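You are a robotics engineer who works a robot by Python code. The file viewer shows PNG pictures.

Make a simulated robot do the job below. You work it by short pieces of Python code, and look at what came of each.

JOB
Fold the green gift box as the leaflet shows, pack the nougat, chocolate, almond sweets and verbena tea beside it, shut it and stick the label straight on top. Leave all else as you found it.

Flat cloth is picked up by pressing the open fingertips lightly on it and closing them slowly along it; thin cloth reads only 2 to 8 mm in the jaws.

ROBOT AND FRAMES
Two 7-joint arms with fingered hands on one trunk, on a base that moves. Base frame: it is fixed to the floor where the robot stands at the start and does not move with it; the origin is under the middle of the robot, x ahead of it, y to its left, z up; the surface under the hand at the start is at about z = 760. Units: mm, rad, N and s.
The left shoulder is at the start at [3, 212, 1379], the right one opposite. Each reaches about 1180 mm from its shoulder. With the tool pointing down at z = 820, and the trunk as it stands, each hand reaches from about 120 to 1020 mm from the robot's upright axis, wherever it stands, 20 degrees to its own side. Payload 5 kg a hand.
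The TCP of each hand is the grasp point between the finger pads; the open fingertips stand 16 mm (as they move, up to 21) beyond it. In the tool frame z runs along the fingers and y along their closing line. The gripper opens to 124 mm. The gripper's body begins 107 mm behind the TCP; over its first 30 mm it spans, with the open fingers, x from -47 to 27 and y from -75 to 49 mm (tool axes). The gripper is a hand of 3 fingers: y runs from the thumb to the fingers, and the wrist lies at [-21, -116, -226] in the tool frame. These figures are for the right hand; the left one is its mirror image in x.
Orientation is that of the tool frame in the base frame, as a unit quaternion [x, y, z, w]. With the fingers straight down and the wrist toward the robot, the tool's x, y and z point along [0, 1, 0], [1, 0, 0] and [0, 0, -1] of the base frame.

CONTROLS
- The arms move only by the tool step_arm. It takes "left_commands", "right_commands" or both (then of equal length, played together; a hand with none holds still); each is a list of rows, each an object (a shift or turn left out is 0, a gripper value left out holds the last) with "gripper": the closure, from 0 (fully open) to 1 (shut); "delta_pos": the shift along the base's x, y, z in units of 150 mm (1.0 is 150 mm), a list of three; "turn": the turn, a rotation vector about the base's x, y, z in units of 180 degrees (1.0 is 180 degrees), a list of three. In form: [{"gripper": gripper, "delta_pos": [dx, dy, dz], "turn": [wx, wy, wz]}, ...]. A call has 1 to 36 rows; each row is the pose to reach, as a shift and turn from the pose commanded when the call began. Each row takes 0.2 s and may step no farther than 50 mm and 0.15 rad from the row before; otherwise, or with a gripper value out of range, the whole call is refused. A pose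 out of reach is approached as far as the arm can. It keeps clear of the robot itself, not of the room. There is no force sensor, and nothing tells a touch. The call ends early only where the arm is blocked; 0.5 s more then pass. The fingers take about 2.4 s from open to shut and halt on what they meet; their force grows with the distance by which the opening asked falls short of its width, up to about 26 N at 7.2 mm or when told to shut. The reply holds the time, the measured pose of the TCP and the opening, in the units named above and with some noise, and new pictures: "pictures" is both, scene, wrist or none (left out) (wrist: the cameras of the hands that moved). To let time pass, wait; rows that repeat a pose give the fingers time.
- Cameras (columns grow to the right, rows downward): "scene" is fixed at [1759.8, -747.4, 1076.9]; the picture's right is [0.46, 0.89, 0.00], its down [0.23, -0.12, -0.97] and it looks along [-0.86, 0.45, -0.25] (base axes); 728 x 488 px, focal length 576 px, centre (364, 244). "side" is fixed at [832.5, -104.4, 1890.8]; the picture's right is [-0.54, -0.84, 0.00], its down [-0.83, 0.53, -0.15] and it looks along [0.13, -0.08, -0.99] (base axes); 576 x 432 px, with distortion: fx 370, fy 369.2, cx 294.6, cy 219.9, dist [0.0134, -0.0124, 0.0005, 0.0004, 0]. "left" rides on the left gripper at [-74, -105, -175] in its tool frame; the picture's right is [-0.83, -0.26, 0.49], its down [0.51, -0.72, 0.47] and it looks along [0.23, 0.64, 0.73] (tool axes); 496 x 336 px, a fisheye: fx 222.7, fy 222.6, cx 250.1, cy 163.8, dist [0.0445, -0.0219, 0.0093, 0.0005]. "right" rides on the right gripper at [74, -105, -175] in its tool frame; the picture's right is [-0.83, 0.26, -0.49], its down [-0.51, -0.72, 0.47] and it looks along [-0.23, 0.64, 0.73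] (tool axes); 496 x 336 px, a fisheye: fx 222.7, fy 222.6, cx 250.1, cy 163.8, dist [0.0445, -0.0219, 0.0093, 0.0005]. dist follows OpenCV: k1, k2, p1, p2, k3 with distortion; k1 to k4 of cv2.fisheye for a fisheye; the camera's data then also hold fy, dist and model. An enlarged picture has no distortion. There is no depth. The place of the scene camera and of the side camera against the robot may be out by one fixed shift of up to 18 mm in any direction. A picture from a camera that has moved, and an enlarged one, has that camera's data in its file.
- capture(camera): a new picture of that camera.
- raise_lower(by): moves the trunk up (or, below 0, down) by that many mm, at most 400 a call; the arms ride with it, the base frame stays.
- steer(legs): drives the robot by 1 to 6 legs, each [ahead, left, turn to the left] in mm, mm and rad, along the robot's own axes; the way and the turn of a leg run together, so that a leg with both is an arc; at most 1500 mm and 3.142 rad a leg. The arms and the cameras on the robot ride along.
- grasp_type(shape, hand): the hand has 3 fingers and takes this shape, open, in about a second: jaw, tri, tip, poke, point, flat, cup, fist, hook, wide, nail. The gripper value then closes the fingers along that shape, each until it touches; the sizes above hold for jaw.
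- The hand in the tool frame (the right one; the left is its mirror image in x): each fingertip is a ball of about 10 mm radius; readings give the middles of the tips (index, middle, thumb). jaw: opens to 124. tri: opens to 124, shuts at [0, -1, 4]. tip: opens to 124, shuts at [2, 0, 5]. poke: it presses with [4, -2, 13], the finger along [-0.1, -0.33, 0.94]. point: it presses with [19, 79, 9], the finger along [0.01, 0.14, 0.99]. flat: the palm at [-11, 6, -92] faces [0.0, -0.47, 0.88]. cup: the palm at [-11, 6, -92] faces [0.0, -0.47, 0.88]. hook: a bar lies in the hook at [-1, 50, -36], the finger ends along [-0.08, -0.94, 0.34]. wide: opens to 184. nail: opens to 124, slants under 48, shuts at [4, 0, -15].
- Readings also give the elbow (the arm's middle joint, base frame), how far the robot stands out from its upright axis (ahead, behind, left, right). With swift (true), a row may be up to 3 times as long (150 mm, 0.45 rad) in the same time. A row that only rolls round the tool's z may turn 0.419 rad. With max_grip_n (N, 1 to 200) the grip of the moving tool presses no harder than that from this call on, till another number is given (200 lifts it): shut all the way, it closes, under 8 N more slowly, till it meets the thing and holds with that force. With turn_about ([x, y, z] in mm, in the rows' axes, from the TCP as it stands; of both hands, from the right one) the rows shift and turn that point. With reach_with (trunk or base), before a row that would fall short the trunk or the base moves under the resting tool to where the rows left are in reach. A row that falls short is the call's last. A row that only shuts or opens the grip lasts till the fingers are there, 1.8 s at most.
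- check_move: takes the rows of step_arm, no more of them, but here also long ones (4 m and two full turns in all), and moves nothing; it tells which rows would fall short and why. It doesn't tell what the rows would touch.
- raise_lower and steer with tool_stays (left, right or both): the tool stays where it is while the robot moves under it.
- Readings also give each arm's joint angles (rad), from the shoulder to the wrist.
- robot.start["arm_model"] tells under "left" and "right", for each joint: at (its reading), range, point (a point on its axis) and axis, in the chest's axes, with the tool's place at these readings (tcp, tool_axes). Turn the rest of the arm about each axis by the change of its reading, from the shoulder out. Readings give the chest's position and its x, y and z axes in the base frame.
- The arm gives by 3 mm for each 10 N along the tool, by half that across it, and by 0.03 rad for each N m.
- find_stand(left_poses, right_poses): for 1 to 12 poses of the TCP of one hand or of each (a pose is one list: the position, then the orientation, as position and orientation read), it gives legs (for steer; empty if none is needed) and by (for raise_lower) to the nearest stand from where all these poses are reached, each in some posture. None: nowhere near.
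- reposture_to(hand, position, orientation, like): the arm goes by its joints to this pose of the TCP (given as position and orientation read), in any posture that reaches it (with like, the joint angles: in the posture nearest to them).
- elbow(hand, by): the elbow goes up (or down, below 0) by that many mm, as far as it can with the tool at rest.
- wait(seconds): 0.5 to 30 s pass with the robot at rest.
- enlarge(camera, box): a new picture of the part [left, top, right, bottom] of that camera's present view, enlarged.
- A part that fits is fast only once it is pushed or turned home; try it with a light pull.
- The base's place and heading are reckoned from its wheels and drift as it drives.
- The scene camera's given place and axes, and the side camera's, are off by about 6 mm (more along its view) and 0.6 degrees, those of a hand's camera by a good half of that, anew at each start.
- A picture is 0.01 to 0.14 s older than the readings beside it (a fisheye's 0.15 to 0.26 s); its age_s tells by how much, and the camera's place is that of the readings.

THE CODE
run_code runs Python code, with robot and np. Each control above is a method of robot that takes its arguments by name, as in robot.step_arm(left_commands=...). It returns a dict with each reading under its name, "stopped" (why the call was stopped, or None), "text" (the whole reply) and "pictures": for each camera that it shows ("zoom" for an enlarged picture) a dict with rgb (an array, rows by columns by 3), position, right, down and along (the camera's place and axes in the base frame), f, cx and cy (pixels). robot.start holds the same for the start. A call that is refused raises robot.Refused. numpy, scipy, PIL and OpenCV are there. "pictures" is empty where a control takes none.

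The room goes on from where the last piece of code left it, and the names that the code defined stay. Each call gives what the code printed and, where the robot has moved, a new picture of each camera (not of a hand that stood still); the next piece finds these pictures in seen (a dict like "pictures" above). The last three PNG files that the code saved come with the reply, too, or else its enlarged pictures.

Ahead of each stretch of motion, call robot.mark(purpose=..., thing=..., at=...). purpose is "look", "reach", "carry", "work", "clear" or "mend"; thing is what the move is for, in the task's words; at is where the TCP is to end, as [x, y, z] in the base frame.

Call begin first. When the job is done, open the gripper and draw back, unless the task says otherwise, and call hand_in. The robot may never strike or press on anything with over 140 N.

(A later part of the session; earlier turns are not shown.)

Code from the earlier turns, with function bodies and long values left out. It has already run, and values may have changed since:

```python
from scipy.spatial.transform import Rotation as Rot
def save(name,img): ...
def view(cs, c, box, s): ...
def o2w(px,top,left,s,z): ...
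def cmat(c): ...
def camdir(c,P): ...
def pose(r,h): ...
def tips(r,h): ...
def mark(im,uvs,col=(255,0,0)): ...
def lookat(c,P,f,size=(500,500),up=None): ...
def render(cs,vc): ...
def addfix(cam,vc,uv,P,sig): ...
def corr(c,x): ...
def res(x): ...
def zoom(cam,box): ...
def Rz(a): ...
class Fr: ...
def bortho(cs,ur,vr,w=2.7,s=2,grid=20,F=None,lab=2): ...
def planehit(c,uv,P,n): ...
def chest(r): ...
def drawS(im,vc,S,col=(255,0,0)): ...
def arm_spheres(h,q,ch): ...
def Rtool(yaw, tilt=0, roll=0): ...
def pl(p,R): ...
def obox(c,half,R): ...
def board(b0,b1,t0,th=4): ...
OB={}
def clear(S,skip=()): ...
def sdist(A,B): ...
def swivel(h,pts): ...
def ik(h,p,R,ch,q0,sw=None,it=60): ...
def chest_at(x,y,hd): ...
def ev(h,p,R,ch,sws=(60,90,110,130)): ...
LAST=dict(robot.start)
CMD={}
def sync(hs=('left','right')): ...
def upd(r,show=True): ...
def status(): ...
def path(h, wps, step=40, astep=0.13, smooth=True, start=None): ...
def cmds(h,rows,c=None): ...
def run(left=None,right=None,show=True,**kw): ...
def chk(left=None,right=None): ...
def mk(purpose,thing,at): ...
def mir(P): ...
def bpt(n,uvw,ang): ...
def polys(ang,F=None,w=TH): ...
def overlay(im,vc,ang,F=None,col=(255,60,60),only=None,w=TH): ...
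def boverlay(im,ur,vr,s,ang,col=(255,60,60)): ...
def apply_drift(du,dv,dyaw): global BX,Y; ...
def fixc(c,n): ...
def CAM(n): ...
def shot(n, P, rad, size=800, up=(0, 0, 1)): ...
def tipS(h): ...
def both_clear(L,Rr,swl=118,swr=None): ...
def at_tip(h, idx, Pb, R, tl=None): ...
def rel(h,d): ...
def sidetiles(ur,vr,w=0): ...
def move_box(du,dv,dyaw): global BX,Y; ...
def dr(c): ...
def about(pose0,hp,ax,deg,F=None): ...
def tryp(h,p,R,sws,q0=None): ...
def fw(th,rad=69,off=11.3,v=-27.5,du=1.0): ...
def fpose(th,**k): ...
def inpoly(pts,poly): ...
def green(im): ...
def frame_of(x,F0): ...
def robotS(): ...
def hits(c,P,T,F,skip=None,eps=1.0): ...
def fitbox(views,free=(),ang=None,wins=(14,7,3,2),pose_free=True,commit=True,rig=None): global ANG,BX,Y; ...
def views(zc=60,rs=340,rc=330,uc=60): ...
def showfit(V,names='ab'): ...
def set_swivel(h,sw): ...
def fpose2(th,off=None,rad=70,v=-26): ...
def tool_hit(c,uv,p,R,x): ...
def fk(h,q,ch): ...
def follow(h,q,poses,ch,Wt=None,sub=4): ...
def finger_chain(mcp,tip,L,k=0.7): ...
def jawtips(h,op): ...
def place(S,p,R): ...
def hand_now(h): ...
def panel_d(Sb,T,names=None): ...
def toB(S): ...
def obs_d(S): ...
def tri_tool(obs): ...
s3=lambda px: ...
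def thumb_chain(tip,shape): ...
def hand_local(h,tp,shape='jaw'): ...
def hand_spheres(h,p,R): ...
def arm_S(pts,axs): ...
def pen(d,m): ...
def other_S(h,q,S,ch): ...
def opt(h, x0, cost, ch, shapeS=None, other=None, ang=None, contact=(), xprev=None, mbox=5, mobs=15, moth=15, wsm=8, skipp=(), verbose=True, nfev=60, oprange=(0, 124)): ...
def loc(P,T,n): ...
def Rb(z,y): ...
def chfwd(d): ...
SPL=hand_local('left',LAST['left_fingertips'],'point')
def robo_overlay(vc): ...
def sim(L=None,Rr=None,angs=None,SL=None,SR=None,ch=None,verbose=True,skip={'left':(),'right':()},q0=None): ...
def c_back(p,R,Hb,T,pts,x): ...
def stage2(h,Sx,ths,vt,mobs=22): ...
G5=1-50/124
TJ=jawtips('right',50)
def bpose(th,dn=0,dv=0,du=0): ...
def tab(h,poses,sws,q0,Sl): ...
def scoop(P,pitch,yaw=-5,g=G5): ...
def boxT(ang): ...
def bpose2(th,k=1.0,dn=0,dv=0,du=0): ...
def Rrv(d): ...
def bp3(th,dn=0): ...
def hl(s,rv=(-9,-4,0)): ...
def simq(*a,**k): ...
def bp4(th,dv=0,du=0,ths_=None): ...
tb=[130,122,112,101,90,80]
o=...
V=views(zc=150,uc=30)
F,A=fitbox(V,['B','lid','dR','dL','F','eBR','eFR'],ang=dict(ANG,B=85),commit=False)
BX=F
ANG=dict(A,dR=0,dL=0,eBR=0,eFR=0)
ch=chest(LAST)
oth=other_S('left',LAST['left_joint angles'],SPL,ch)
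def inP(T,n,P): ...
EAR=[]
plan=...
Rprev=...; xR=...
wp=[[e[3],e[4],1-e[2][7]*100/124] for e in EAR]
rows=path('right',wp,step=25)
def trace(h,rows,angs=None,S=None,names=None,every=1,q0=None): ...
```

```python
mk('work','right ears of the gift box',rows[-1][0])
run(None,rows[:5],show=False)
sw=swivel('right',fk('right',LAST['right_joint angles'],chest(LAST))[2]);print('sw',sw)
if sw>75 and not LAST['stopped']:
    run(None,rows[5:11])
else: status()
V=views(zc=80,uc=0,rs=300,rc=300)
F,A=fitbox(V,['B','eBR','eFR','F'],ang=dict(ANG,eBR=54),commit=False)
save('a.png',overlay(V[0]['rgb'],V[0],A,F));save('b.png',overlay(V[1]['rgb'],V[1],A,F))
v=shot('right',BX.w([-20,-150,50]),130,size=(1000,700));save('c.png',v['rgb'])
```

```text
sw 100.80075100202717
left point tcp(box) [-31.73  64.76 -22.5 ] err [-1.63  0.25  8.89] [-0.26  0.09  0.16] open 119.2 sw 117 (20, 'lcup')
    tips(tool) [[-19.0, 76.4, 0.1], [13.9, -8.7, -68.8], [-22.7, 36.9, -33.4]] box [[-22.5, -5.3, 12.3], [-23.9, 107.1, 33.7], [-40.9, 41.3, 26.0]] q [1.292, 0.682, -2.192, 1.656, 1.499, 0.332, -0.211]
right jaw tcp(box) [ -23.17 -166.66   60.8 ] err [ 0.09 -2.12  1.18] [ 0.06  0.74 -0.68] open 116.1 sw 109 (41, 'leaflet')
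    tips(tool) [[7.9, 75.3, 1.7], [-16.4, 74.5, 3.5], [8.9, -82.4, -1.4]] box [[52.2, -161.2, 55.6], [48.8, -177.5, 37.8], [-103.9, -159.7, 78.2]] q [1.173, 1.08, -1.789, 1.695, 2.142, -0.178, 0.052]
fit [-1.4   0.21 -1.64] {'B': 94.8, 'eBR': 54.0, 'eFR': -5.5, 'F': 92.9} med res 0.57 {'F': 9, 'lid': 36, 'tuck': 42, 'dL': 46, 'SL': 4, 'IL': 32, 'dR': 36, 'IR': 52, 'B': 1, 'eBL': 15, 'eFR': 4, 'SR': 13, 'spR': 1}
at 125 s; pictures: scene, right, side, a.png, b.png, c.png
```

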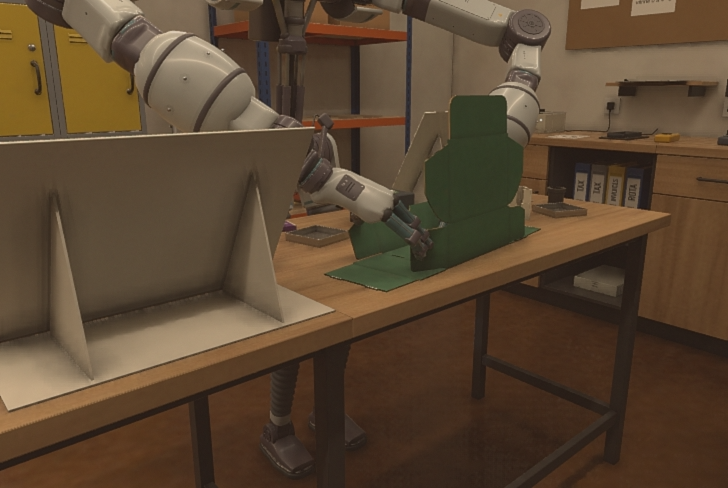

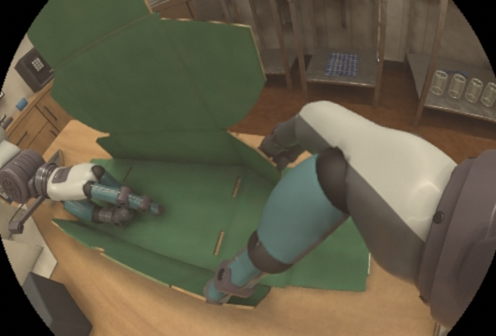

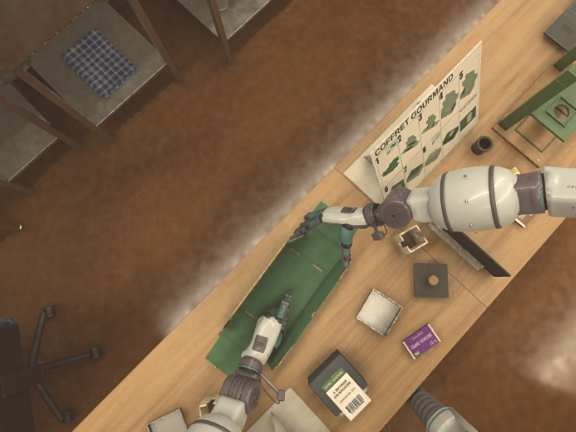

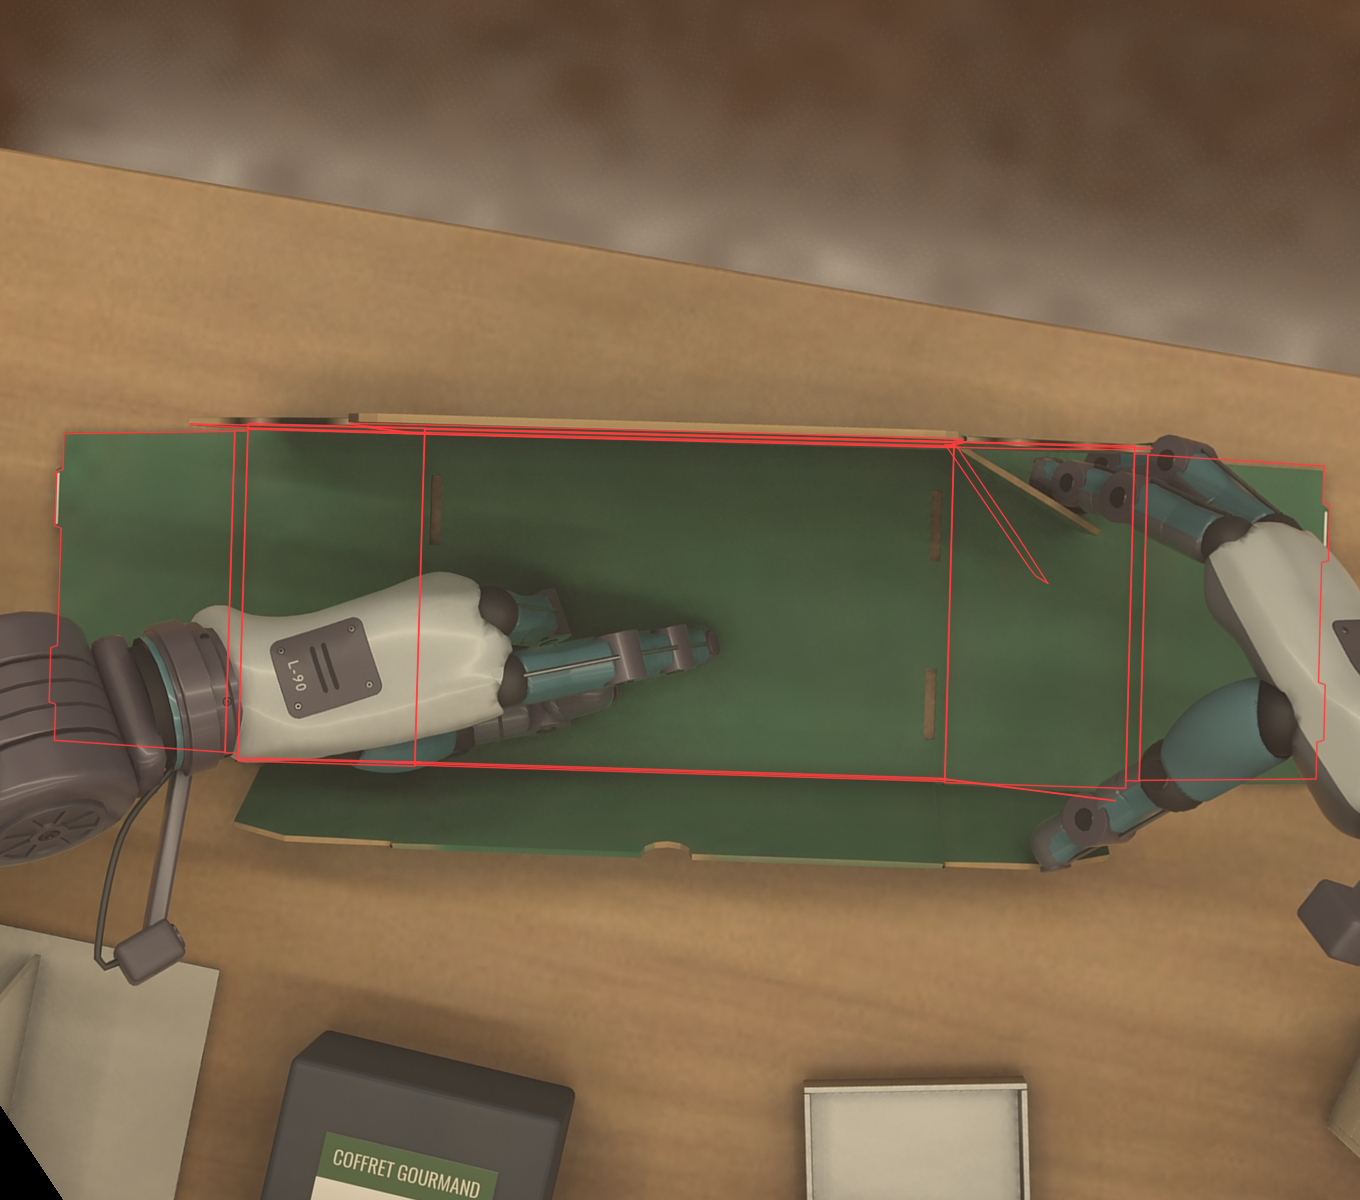

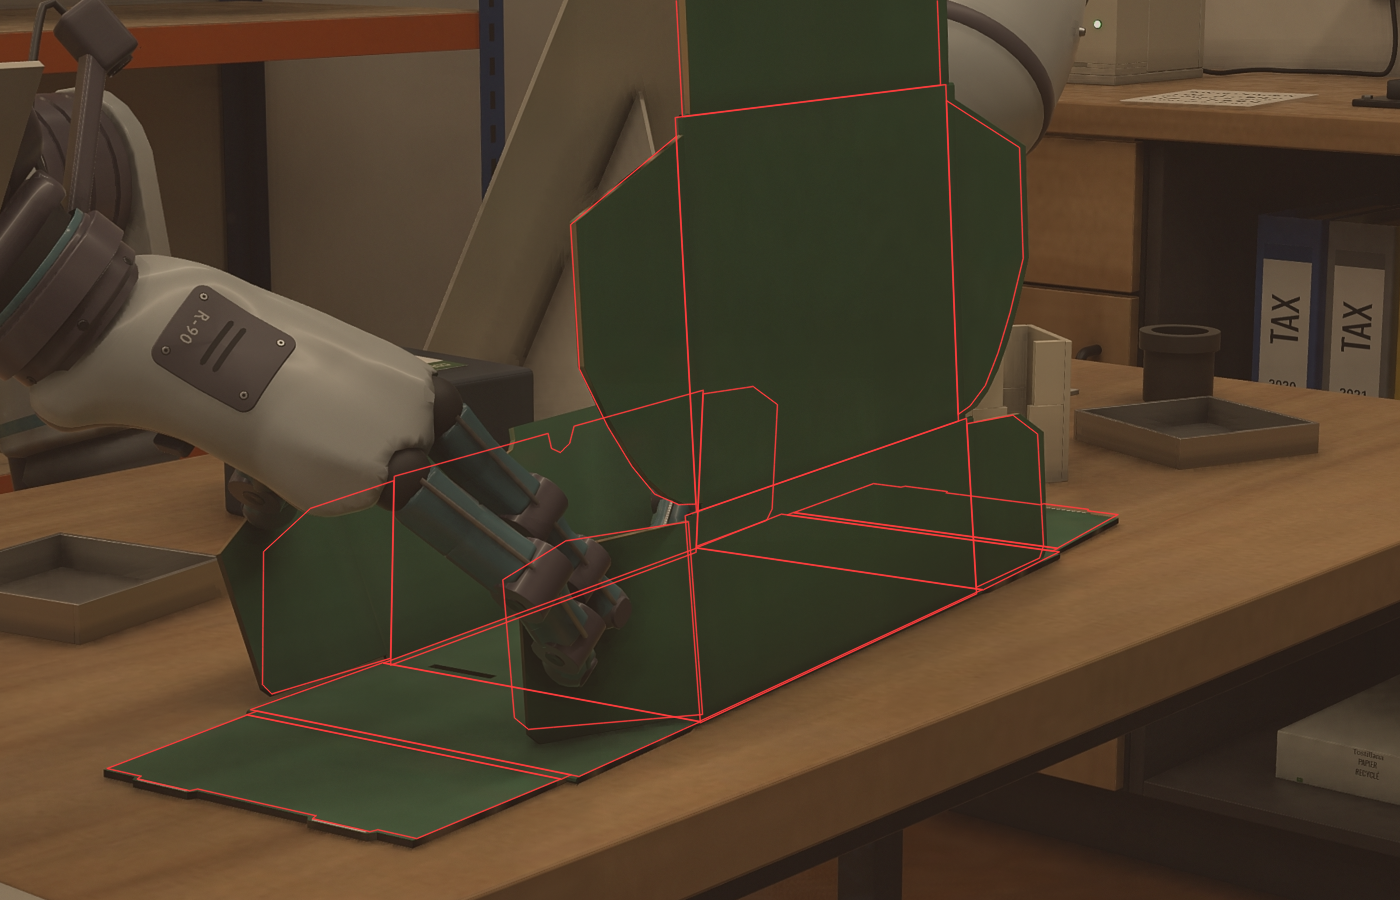

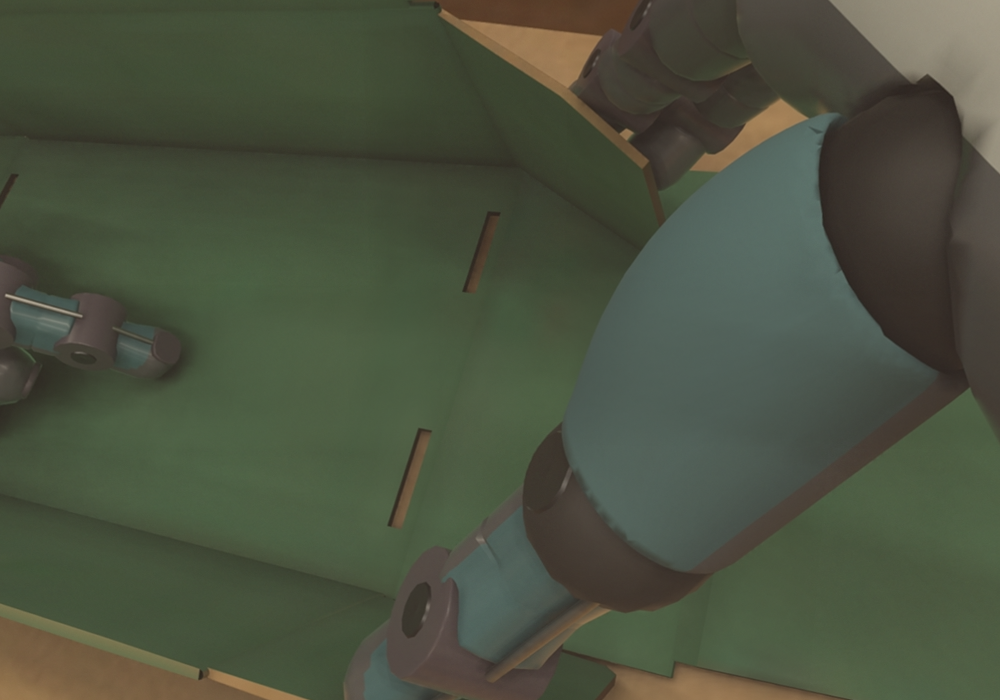

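```python
F,A=fitbox(V,['B','eBR','eFR','F','lid','SR','pit','zz'],ang=dict(ANG,B=94,eBR=33,F=66),commit=False)
save('a.png',overlay(V[0]['rgb'],V[0],A,F));save('b.png',overlay(V[1]['rgb'],V[1],A,F))
print(F.b(tips(LAST,'right')))
```

```text
fit [-2.43  0.08 -1.87] {'B': 92.0, 'eBR': 51.6, 'eFR': 0.1, 'F': 68.0, 'lid': 2.5, 'SR': 0.1, 'pit': -0.1, 'zz': -0.1} med res 0.22 {'F': 40, 'B': 34, 'lid': 36, 'tuck': 42, 'eBL': 28, 'eFL': 16, 'dL': 52, 'SL': 4, 'IL': 33, 'eBR': 3, 'eFR': 8, 'dR': 46, 'SR': 17, 'IR': 50, 'base': 1, 'spR': 1}
[[  59.85 -159.38   55.6 ]
 [  57.04 -175.78   37.78]
 [ -96.22 -162.98   78.17]]
at 125 s; pictures: a.png, b.png
```

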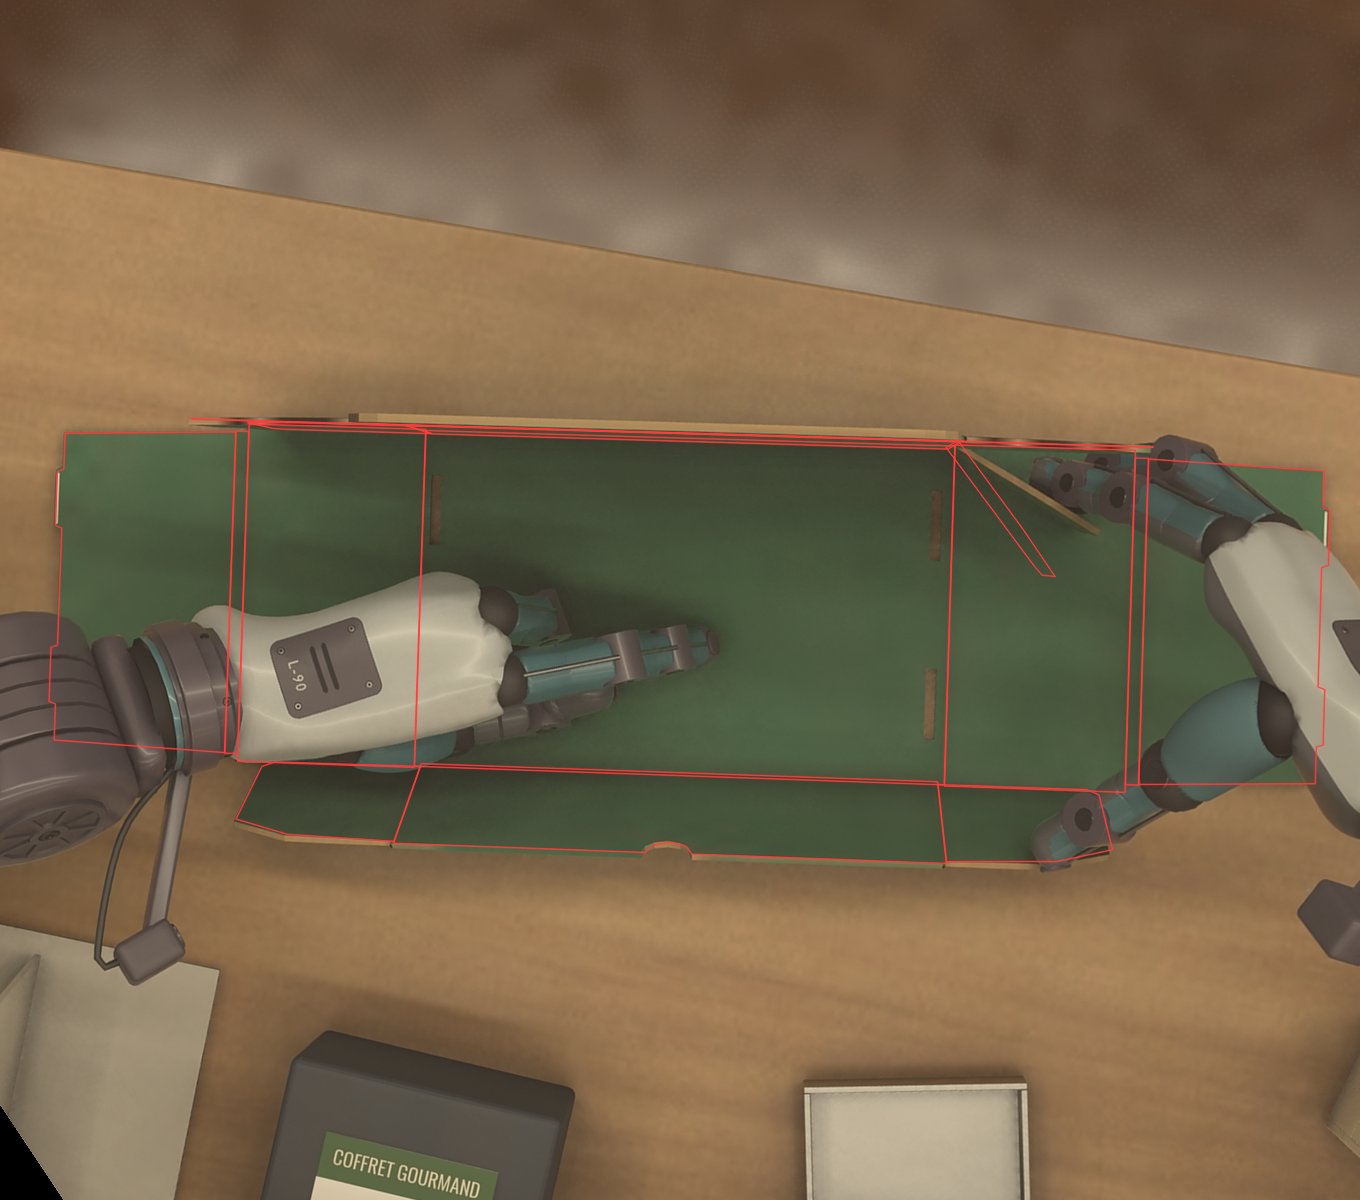

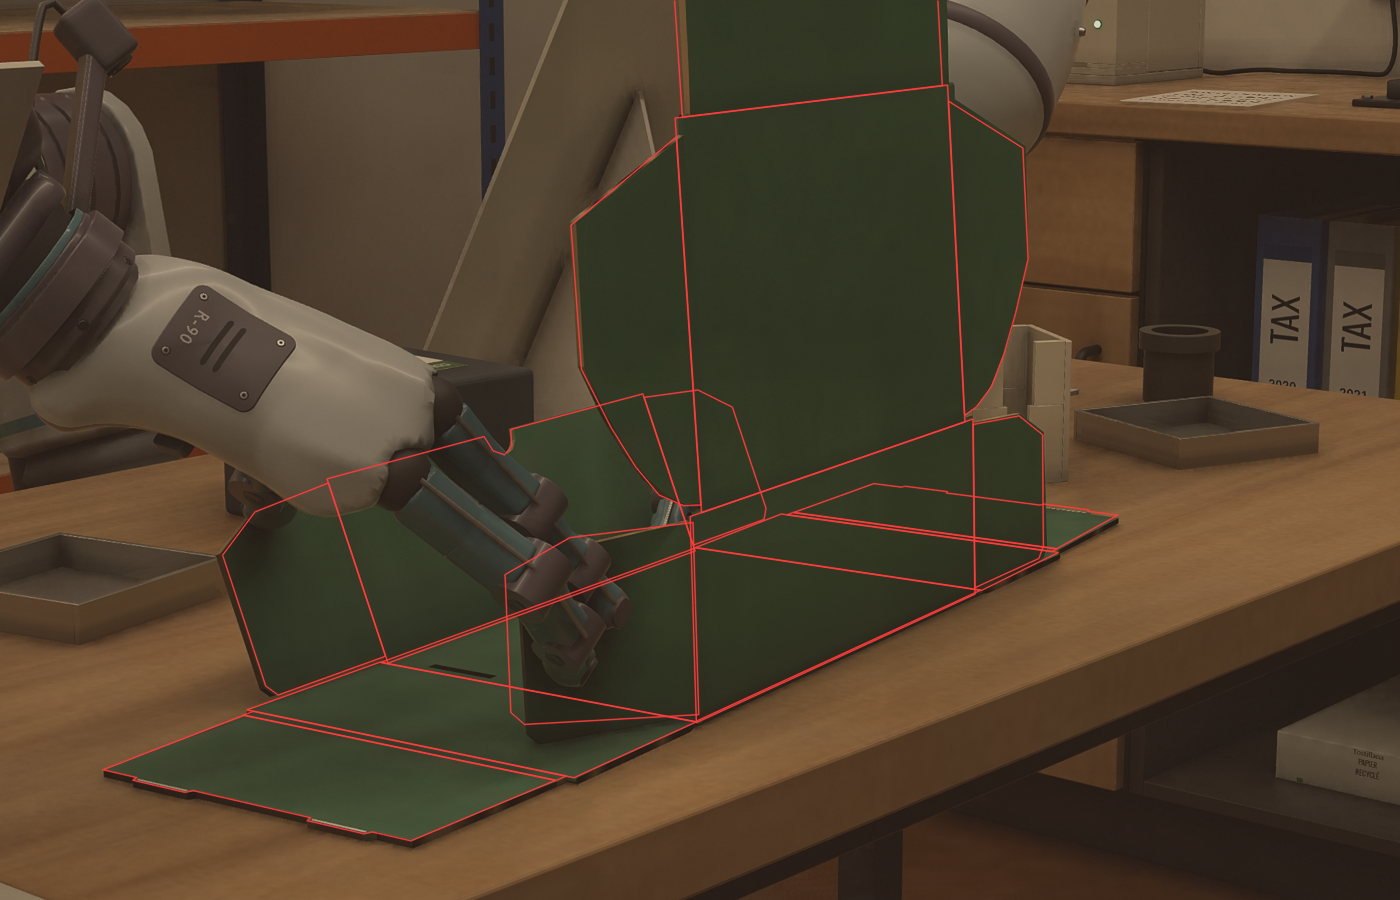

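```python
BX=F;Y=np.degrees(BX.yaw);ANG=dict(A,pit=0,zz=0,SR=0,eBR=31,lid=0)
c0=CMD['right'];JT=jawtips('right',124);it=c0[0]+c0[1]@JT[0];print(BX.b(it),BX.b(c0[0]+c0[1]@JT[2]))
def idxpose(Pb,rv,op,R0):
    R=Rrv(rv)@R0;return [BX.w(Pb)-R@jawtips('right',op)[0],R,1-op/124]
b0=BX.b(it)
w1=idxpose(b0+[0,0,1],(0,8,0),124,c0[1]);w2=idxpose(b0+[-2,0,2],(0,15,0),124,c0[1]);w3=idxpose(b0+[-20,8,5],(0,14,3),124,c0[1])
rows=[w1,w2,w3]
_=trace('right',rows,angs=dict(ANG,F=88),names=['F','eFR','dR','B','SR','IR'])
mk('mend','right ears of the gift box',w3[0])
run(None,path('right',rows,step=12))
V=views(zc=80,uc=0,rs=300,rc=300)
F,A=fitbox(V,['B','F','lid'],ang=dict(ANG,F=80),commit=False)
save('a.png',overlay(V[0]['rgb'],V[0],A,F));save('b.png',overlay(V[1]['rgb'],V[1],A,F))
```

```text
[  55.61 -154.48   53.87] [ -87.26 -164.99   65.51]
0 g0.00 sw111 q6 -0.27 e0 leaflet 30 s50 i [  56. -154.   55.] t [ -84. -165.   86.] [('eFR', -1, 16), ('SR', 26, 8), ('dR', 27, 4)]
1 g0.00 sw112 q6 -0.38 e0 leaflet 21 s50 i [  54. -154.   56.] t [ -81. -165.  104.] [('eFR', 16, 16), ('dR', 24, 4), ('SR', 27, 8)]
2 g0.00 sw111 q6 -0.40 e0 leaflet 30 s50 i [  36. -146.   59.] t [ -99. -164.  105.] [('eFR', 23, 16), ('SR', 30, 8), ('dR', 30, 4)]
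left point tcp(box) [-29.69  63.35 -22.2 ] err [ 0.06 -0.14  9.19] [-0.25 -0.01  0.28] open 0.1 sw 117 (20, 'lcup')
    tips(tool) [[-19.0, 76.4, 0.1], [13.9, -8.7, -68.8], [-22.7, 36.9, -33.4]] box [[-18.1, -6.3, 12.6], [-23.5, 105.9, 34.0], [-38.2, 39.6, 26.3]] q [1.292, 0.682, -2.192, 1.656, 1.497, 0.333, -0.213]
right jaw tcp(box) [ -32.44 -161.5    80.8 ] err [-1.15 -0.66 -0.77] [ 0.23 -0.31 -0.03] open 117.3 sw 111 (31, 'leaflet')
    tips(tool) [[7.8, 63.4, 5.5], [-15.6, 70.7, 4.3], [-0.5, -71.9, 2.3]] box [[26.7, -147.2, 60.5], [29.6, -164.5, 43.4], [-100.5, -165.8, 103.6]] q [1.356, 1.047, -1.943, 1.686, 2.135, -0.389, 0.236]
fit [-0.19  4.06 -0.32] {'B': 91.4, 'F': 85.6, 'lid': -1.9} med res 0.32 {'F': 23, 'tuck': 25, 'eBL': 13, 'dL': 11, 'SL': 3, 'IL': 22, 'eFR': 19, 'dR': 23, 'SR': 23, 'IR': 55, 'spR': 1}
at 143 s; pictures: scene, right, side, a.png, b.png
```

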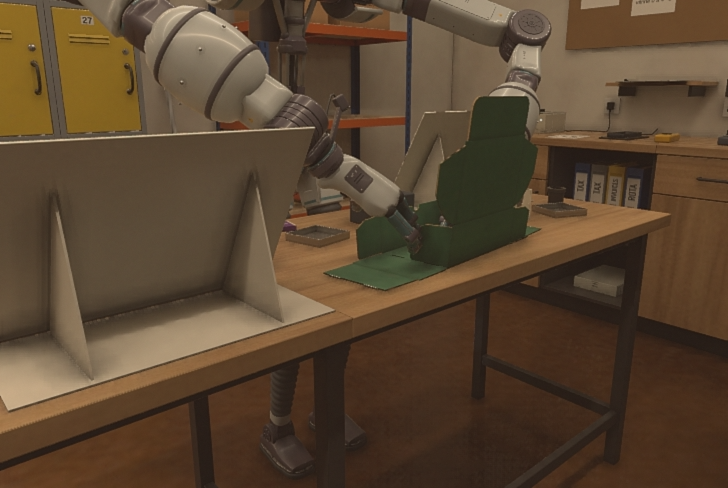

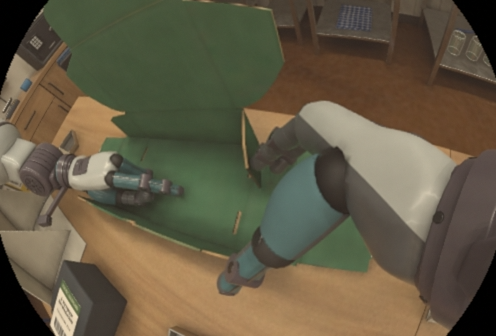

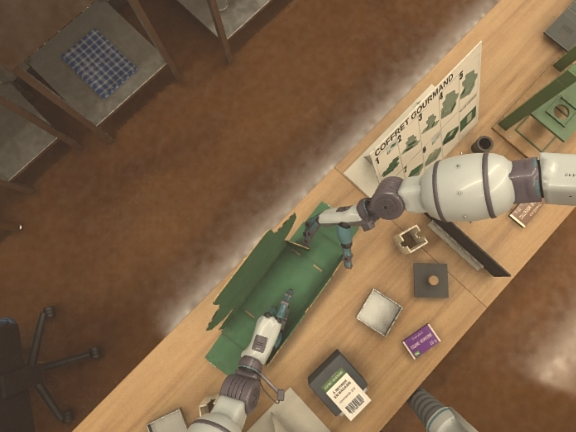

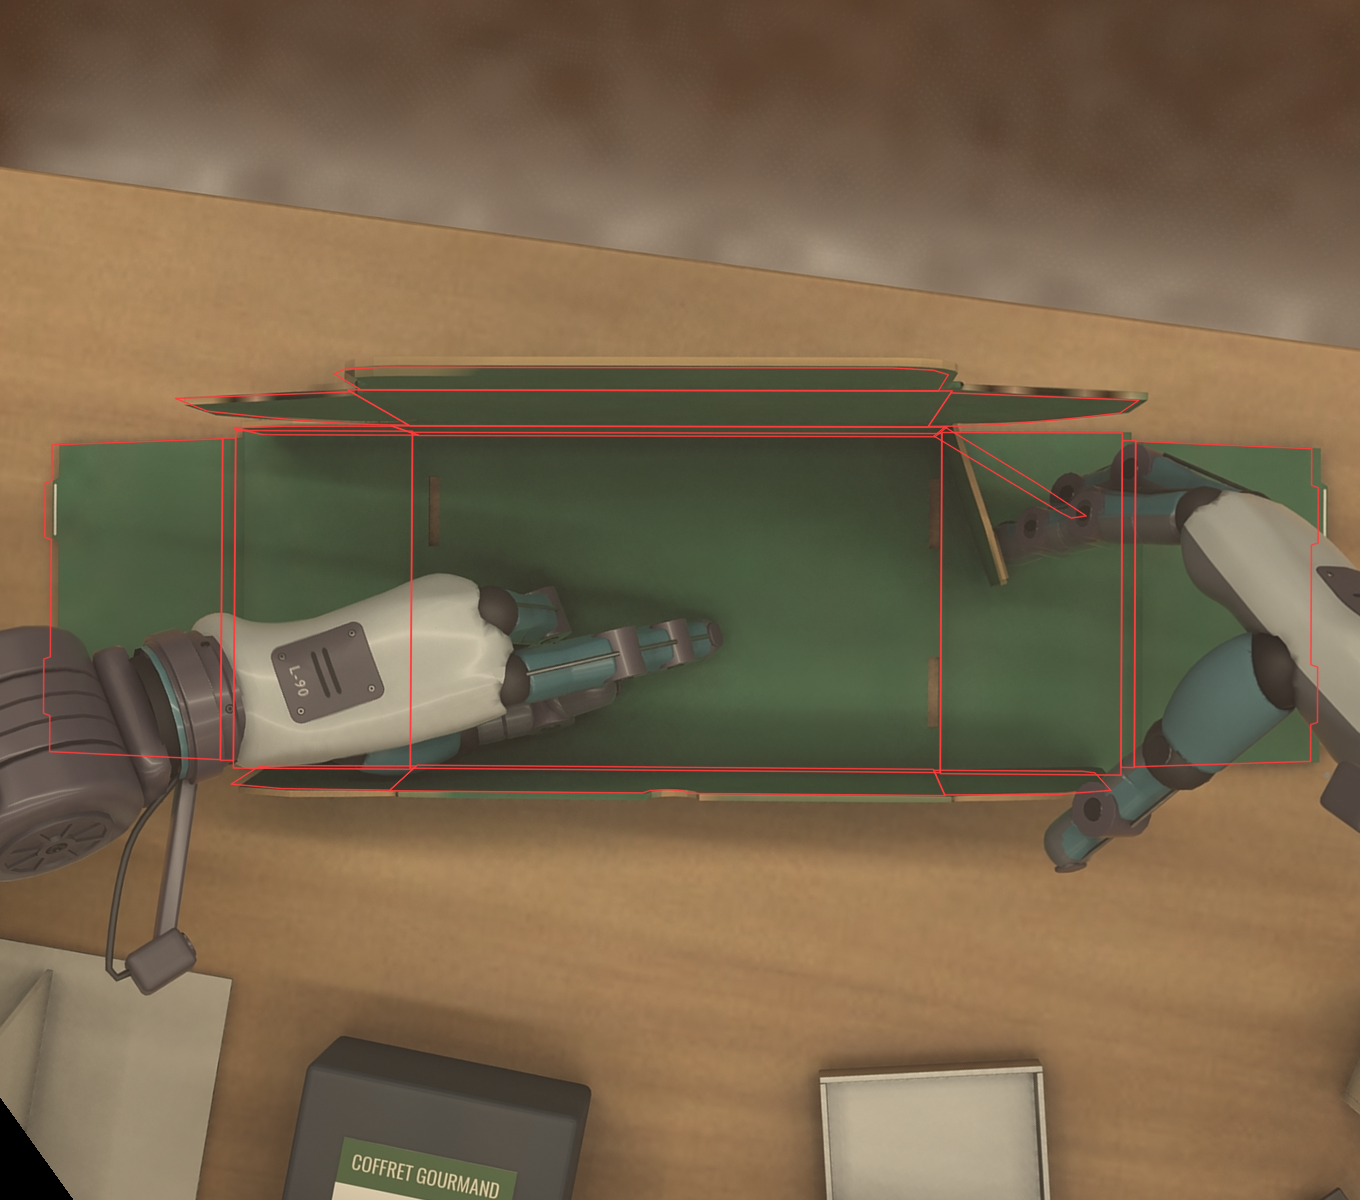

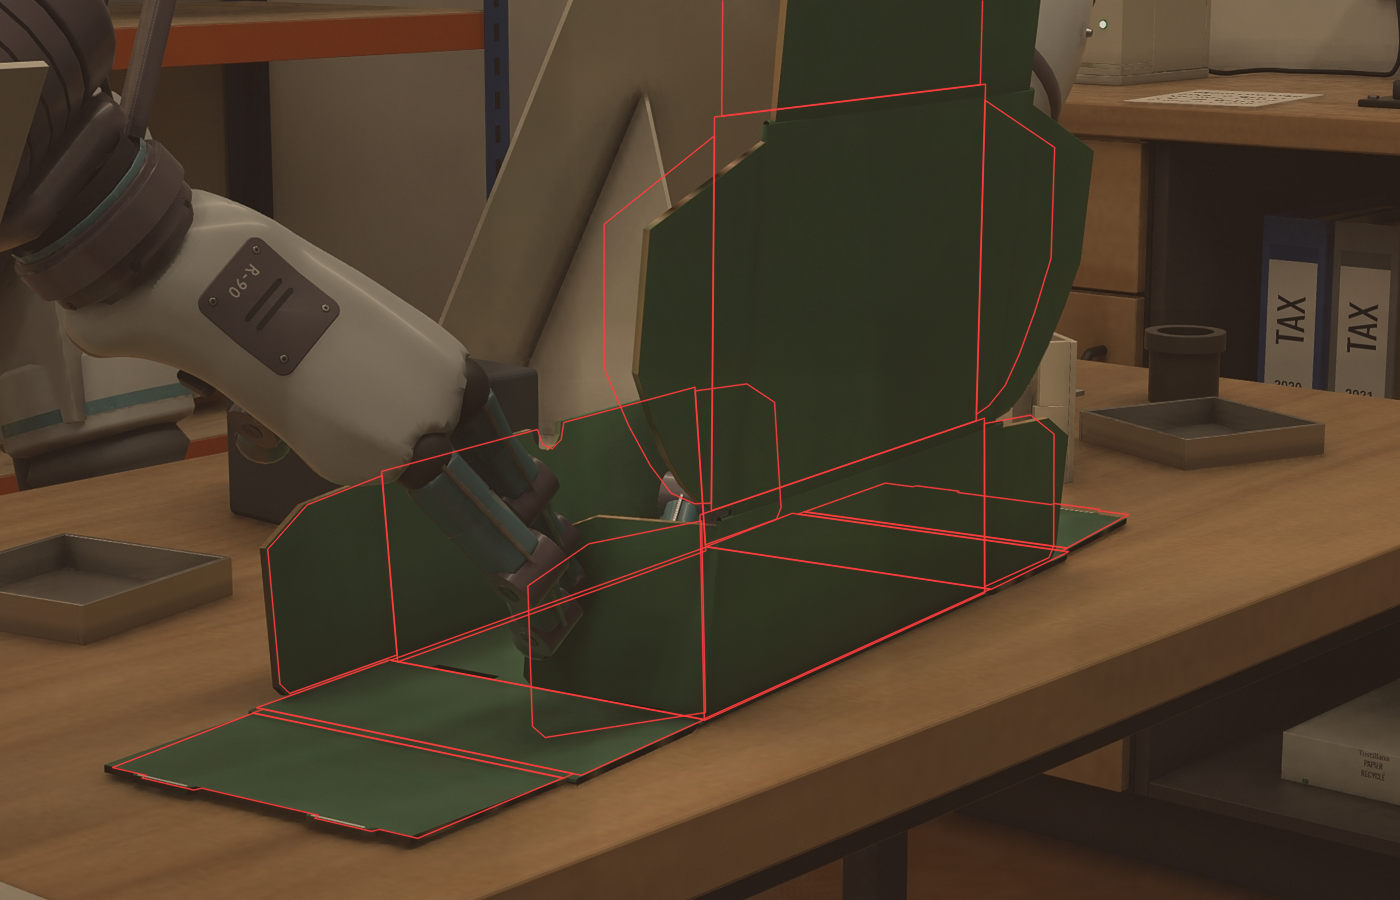

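```python
F,A=fitbox(V,['B','F','lid'],ang=dict(ANG,F=86,B=84,eBR=72),commit=True)
save('a.png',overlay(V[0]['rgb'],V[0],A,F));save('b.png',overlay(V[1]['rgb'],V[1],A,F))
ch=chest(LAST);oth=other_S('left',LAST['left_joint angles'],SPL,ch)
xR=np.r_[LAST['right_joint angles'],1.24];Rprev=pose(LAST,'right')[1];EAR=[]
plan=[(72,0,(-102,-170,70),52),(72,0,(-97,-174,42),50),(74,22,None,50),(80,50,None,50),(94,88,None,50),(112,110,None,50),(130,130,None,50)]
for eb,ef,tp,hh in plan:
    an=dict(ANG,eBR=eb,eFR=ef or 0,B=86,F=89)
    def cost(p,R,Hb,T,pts,x):
        l=inP(T,'eBR',Hb);f=inP(T,'eFR',Hb)
        o=[(l[0]-[77+hh,-172,-10.3])*[.6,.7,5],Rot.from_matrix(R@Rprev.T).as_rotvec()*20,[(R[:,2]@BX.R[:,1]-.70)*40]]
        if tp is not None: o.append((Hb[16,:3]-tp)*[1.5,.5,1.5])
        elif ef is not None: o.append((f[16]-[-77-40,-172,-10.3])*[.7,.7,5])
        return np.concatenate(o)
    xR,p,R,Hb=opt('right',xR,cost,ch,other=oth,ang=an,contact=[(i,-1) for i in (0,1,2,8,9,10,16,17,18)]+[(i,2) for i in (3,4,5,6,11,12,13,14,19)],mbox=6,mobs=22,wsm=6,oprange=(30,124),verbose=False)
    Rprev=R;T=boxT(an);EAR.append((eb,ef,xR,p,R))
    print(eb,ef,'op %.0f'%(xR[7]*100),'sw %.0f'%swivel('right',fk('right',xR[:7],ch)[2]),'idx',inP(T,'eBR',Hb)[0].round(),'mid',inP(T,'eBR',Hb)[8].round(),'box',Hb[0,:3].round(),Hb[16,:3].round(),'z',R[:,2]@BX.R,'y',R[:,1]@BX.R)
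wp=[[e[3],e[4],1-e[2][7]*100/124] for e in EAR]
rows=path('right',wp,step=25)
_=trace('right',rows,names=['F','eFR','dR','B','SR','IR'])
```

```text
fit [-0.18  0.42 -0.32] {'B': 86.6, 'F': 85.6, 'lid': -3.1} med res 0.43 {'F': 26, 'eBL': 16, 'SL': 4, 'IL': 33, 'eFR': 19, 'SR': 24, 'IR': 51, 'lid': 4, 'tuck': 10, 'dL': 29, 'dR': 19, 'spR': 1}
72 0 op 118 sw 107 idx [ 127. -172.  -10.] mid [ 110. -176.  -27.] box [  33. -146.   54.] [-102. -169.   70.] z [-0.19  0.67 -0.71] y [ 0.98  0.12 -0.15]
72 0 op 113 sw 99 idx [ 124. -172.  -10.] mid [ 108. -172.  -28.] box [  33. -146.   52.] [ -97. -174.   42.] z [-0.08  0.67 -0.74] y [0.99 0.16 0.04]
74 22 op 85 sw 97 idx [ 127. -172.  -10.] mid [ 111. -171.  -28.] box [  32. -144.   55.] [ -69. -171.   42.] z [-0.07  0.67 -0.74] y [0.98 0.19 0.08]
80 50 op 59 sw 95 idx [ 128. -172.  -10.] mid [ 112. -168.  -28.] box [  29. -139.   56.] [ -45. -161.   42.] z [-0.03  0.66 -0.75] y [0.97 0.19 0.13]
94 88 op 31 sw 84 idx [ 126. -172.  -10.] mid [ 108. -167.  -25.] box [  26. -126.   54.] [ -24. -132.   43.] z [ 0.07  0.76 -0.65] y [ 0.99 -0.01  0.11]
112 110 op 31 sw 74 idx [ 126. -174.  -10.] mid [ 108. -165.  -23.] box [  25. -108.   54.] [ -25. -111.   43.] z [ 0.11  0.76 -0.64] y [ 0.99 -0.06  0.11]
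130 130 op 42 sw 68 idx [ 127. -173.  -10.] mid [ 109. -161.  -20.] box [ 31. -92.  55.] [-30. -93.  42.] z [ 0.15  0.75 -0.64] y [ 0.99 -0.08  0.13]
0 g0.03 sw110 q6 -0.32 e0 leaflet 37 s50 i [  34. -146.   56.] t [-102. -168.   83.] [('eFR', 9, 16), ('SR', 26, 8), ('F', 41, 16)]
1 g0.06 sw106 q6 -0.27 e0 leaflet 42 s50 i [  32. -146.   53.] t [-102. -170.   63.] [('eFR', 3, 18), ('SR', 23, 8), ('B', 44, 0)]
2 g0.08 sw101 q6 -0.27 e0 leaflet 43 s50 i [  33. -146.   51.] t [ -98. -173.   44.] [('eFR', -3, 18), ('SR', 21, 8), ('B', 43, 0)]
3 g0.16 sw100 q6 -0.28 e0 leaflet 40 s50 i [  32. -146.   53.] t [ -89. -174.   42.] [('eFR', -7, 18), ('SR', 23, 8), ('IR', 44, 16)]
4 g0.24 sw99 q6 -0.29 e0 leaflet 35 s50 i [  32. -145.   54.] t [ -78. -173.   42.] [('eFR', -13, 18), ('SR', 25, 8), ('dR', 39, 4)]
5 g0.32 sw98 q6 -0.30 e0 leaflet 31 s50 i [  32. -144.   55.] t [ -68. -171.   42.] [('eFR', -5, 18), ('SR', 26, 8), ('dR', 35, 4)]
6 g0.40 sw97 q6 -0.29 e0 leaflet 30 s50 i [  31. -143.   55.] t [ -58. -168.   42.] [('eFR', 3, 18), ('SR', 26, 8), ('dR', 32, 4)]
7 g0.49 sw97 q6 -0.28 e0 leaflet 30 s50 i [  30. -141.   56.] t [ -49. -163.   42.] [('eFR', 10, 18), ('SR', 27, 8), ('dR', 30, 4)]
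8 g0.57 sw96 q6 -0.25 e0 leaflet 34 s50 i [  28. -138.   55.] t [ -41. -155.   42.] [('eFR', 16, 18), ('SR', 26, 8), ('dR', 30, 4)]
9 g0.65 sw94 q6 -0.21 e0 leaflet 41 s50 i [  27. -134.   55.] t [ -34. -146.   43.] [('eFR', 19, 19), ('SR', 25, 8), ('dR', 31, 4)]
10 g0.74 sw92 q6 -0.17 e0 rcup 28 s50 i [  26. -127.   54.] t [ -25. -134.   43.] [('eFR', 21, 20), ('SR', 23, 8), ('dR', 31, 4)]
11 g0.74 sw91 q6 -0.05 e0 rcup 25 s50 i [  25. -106.   54.] t [ -26. -110.   43.] [('eFR', 17, 20), ('SR', 23, 8), ('B', 27, 10)]
12 g0.66 sw90 q6 0.01 e0 rcup 30 s50 i [ 31. -92.  55.] t [-30. -93.  42.] [('eFR', 12, 20), ('F', 16, 20), ('B', 20, 10)]
at 143 s; pictures: a.png, b.png
```

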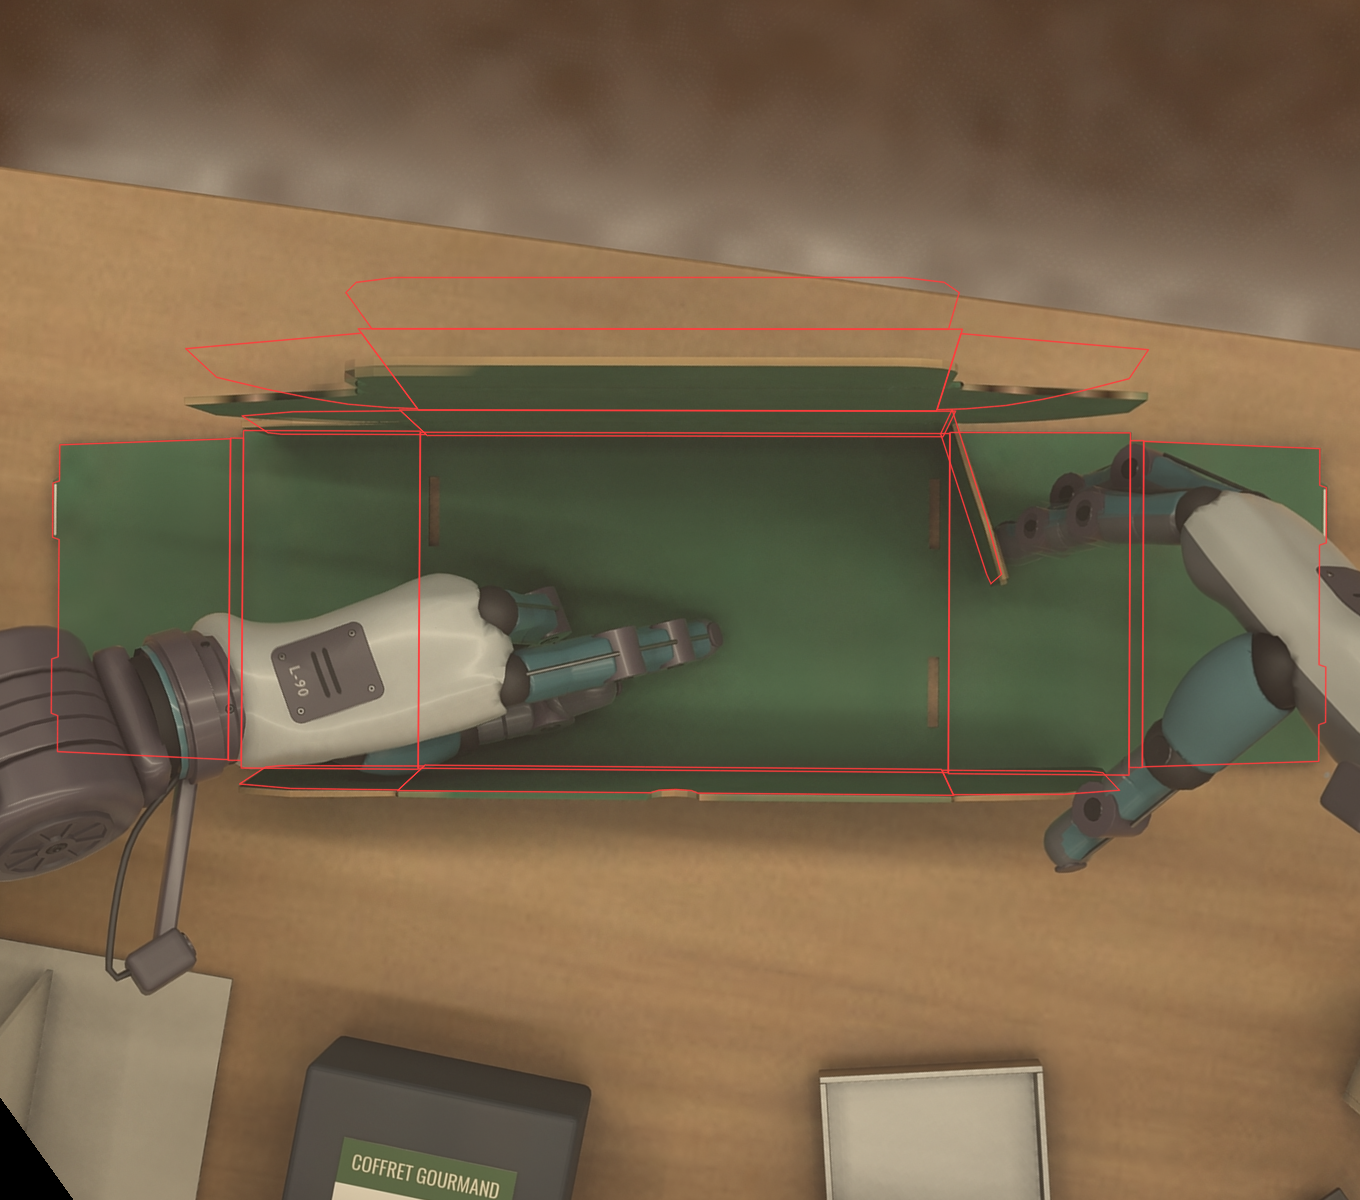

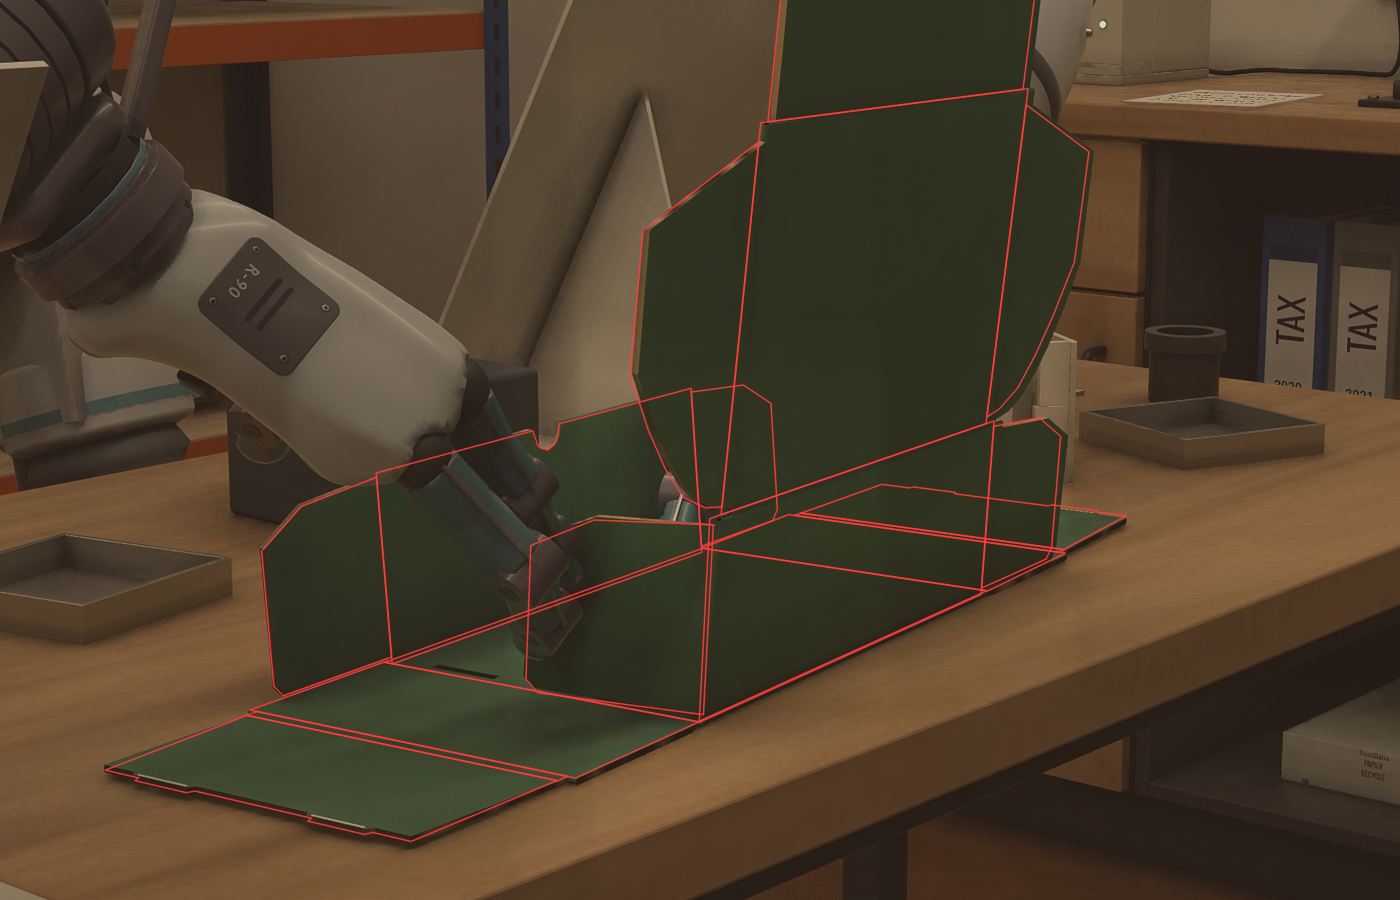

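```python
mk('work','right ears of the gift box',rows[-1][0])
run(None,rows[:11])
v=shot('side',BX.w([0,-110,50]),150,size=(900,900))
an=dict(ANG,eBR=92,eFR=86,B=87,F=89)
save('a.png',overlay(v['rgb'],v,an,only=['eBR','eFR','base','F','B']))
```

```text
left point tcp(box) [-28.49  63.85 -22.1 ] err [1.44 0.94 9.29] [-0.26  0.08  0.16] open 119.0 sw 117 (19, 'lcup')
    tips(tool) [[-19.3, 77.3, 0.0], [13.9, -8.7, -68.8], [-21.8, 37.6, -33.8]] box [[-16.5, -6.6, 13.2], [-22.3, 106.4, 34.1], [-35.7, 40.0, 27.0]] q [1.295, 0.684, -2.192, 1.656, 1.496, 0.332, -0.208]
right jaw tcp(box) [   3.42 -137.62   45.4 ] err [ 2.81 -1.81 -2.68] [-0.3   0.01  0.27] open 108.4 sw 91 (30, 'rcup')
    tips(tool) [[8.1, 55.7, 5.2], [-14.6, 61.2, 5.4], [-2.1, -53.4, 7.1]] box [[58.4, -127.8, 54.2], [65.9, -142.6, 37.7], [-49.0, -134.2, 33.3]] q [0.635, 1.004, -1.169, 1.644, 2.419, -0.185, -0.536]
at 147 s; pictures: scene, right, side, a.png
```

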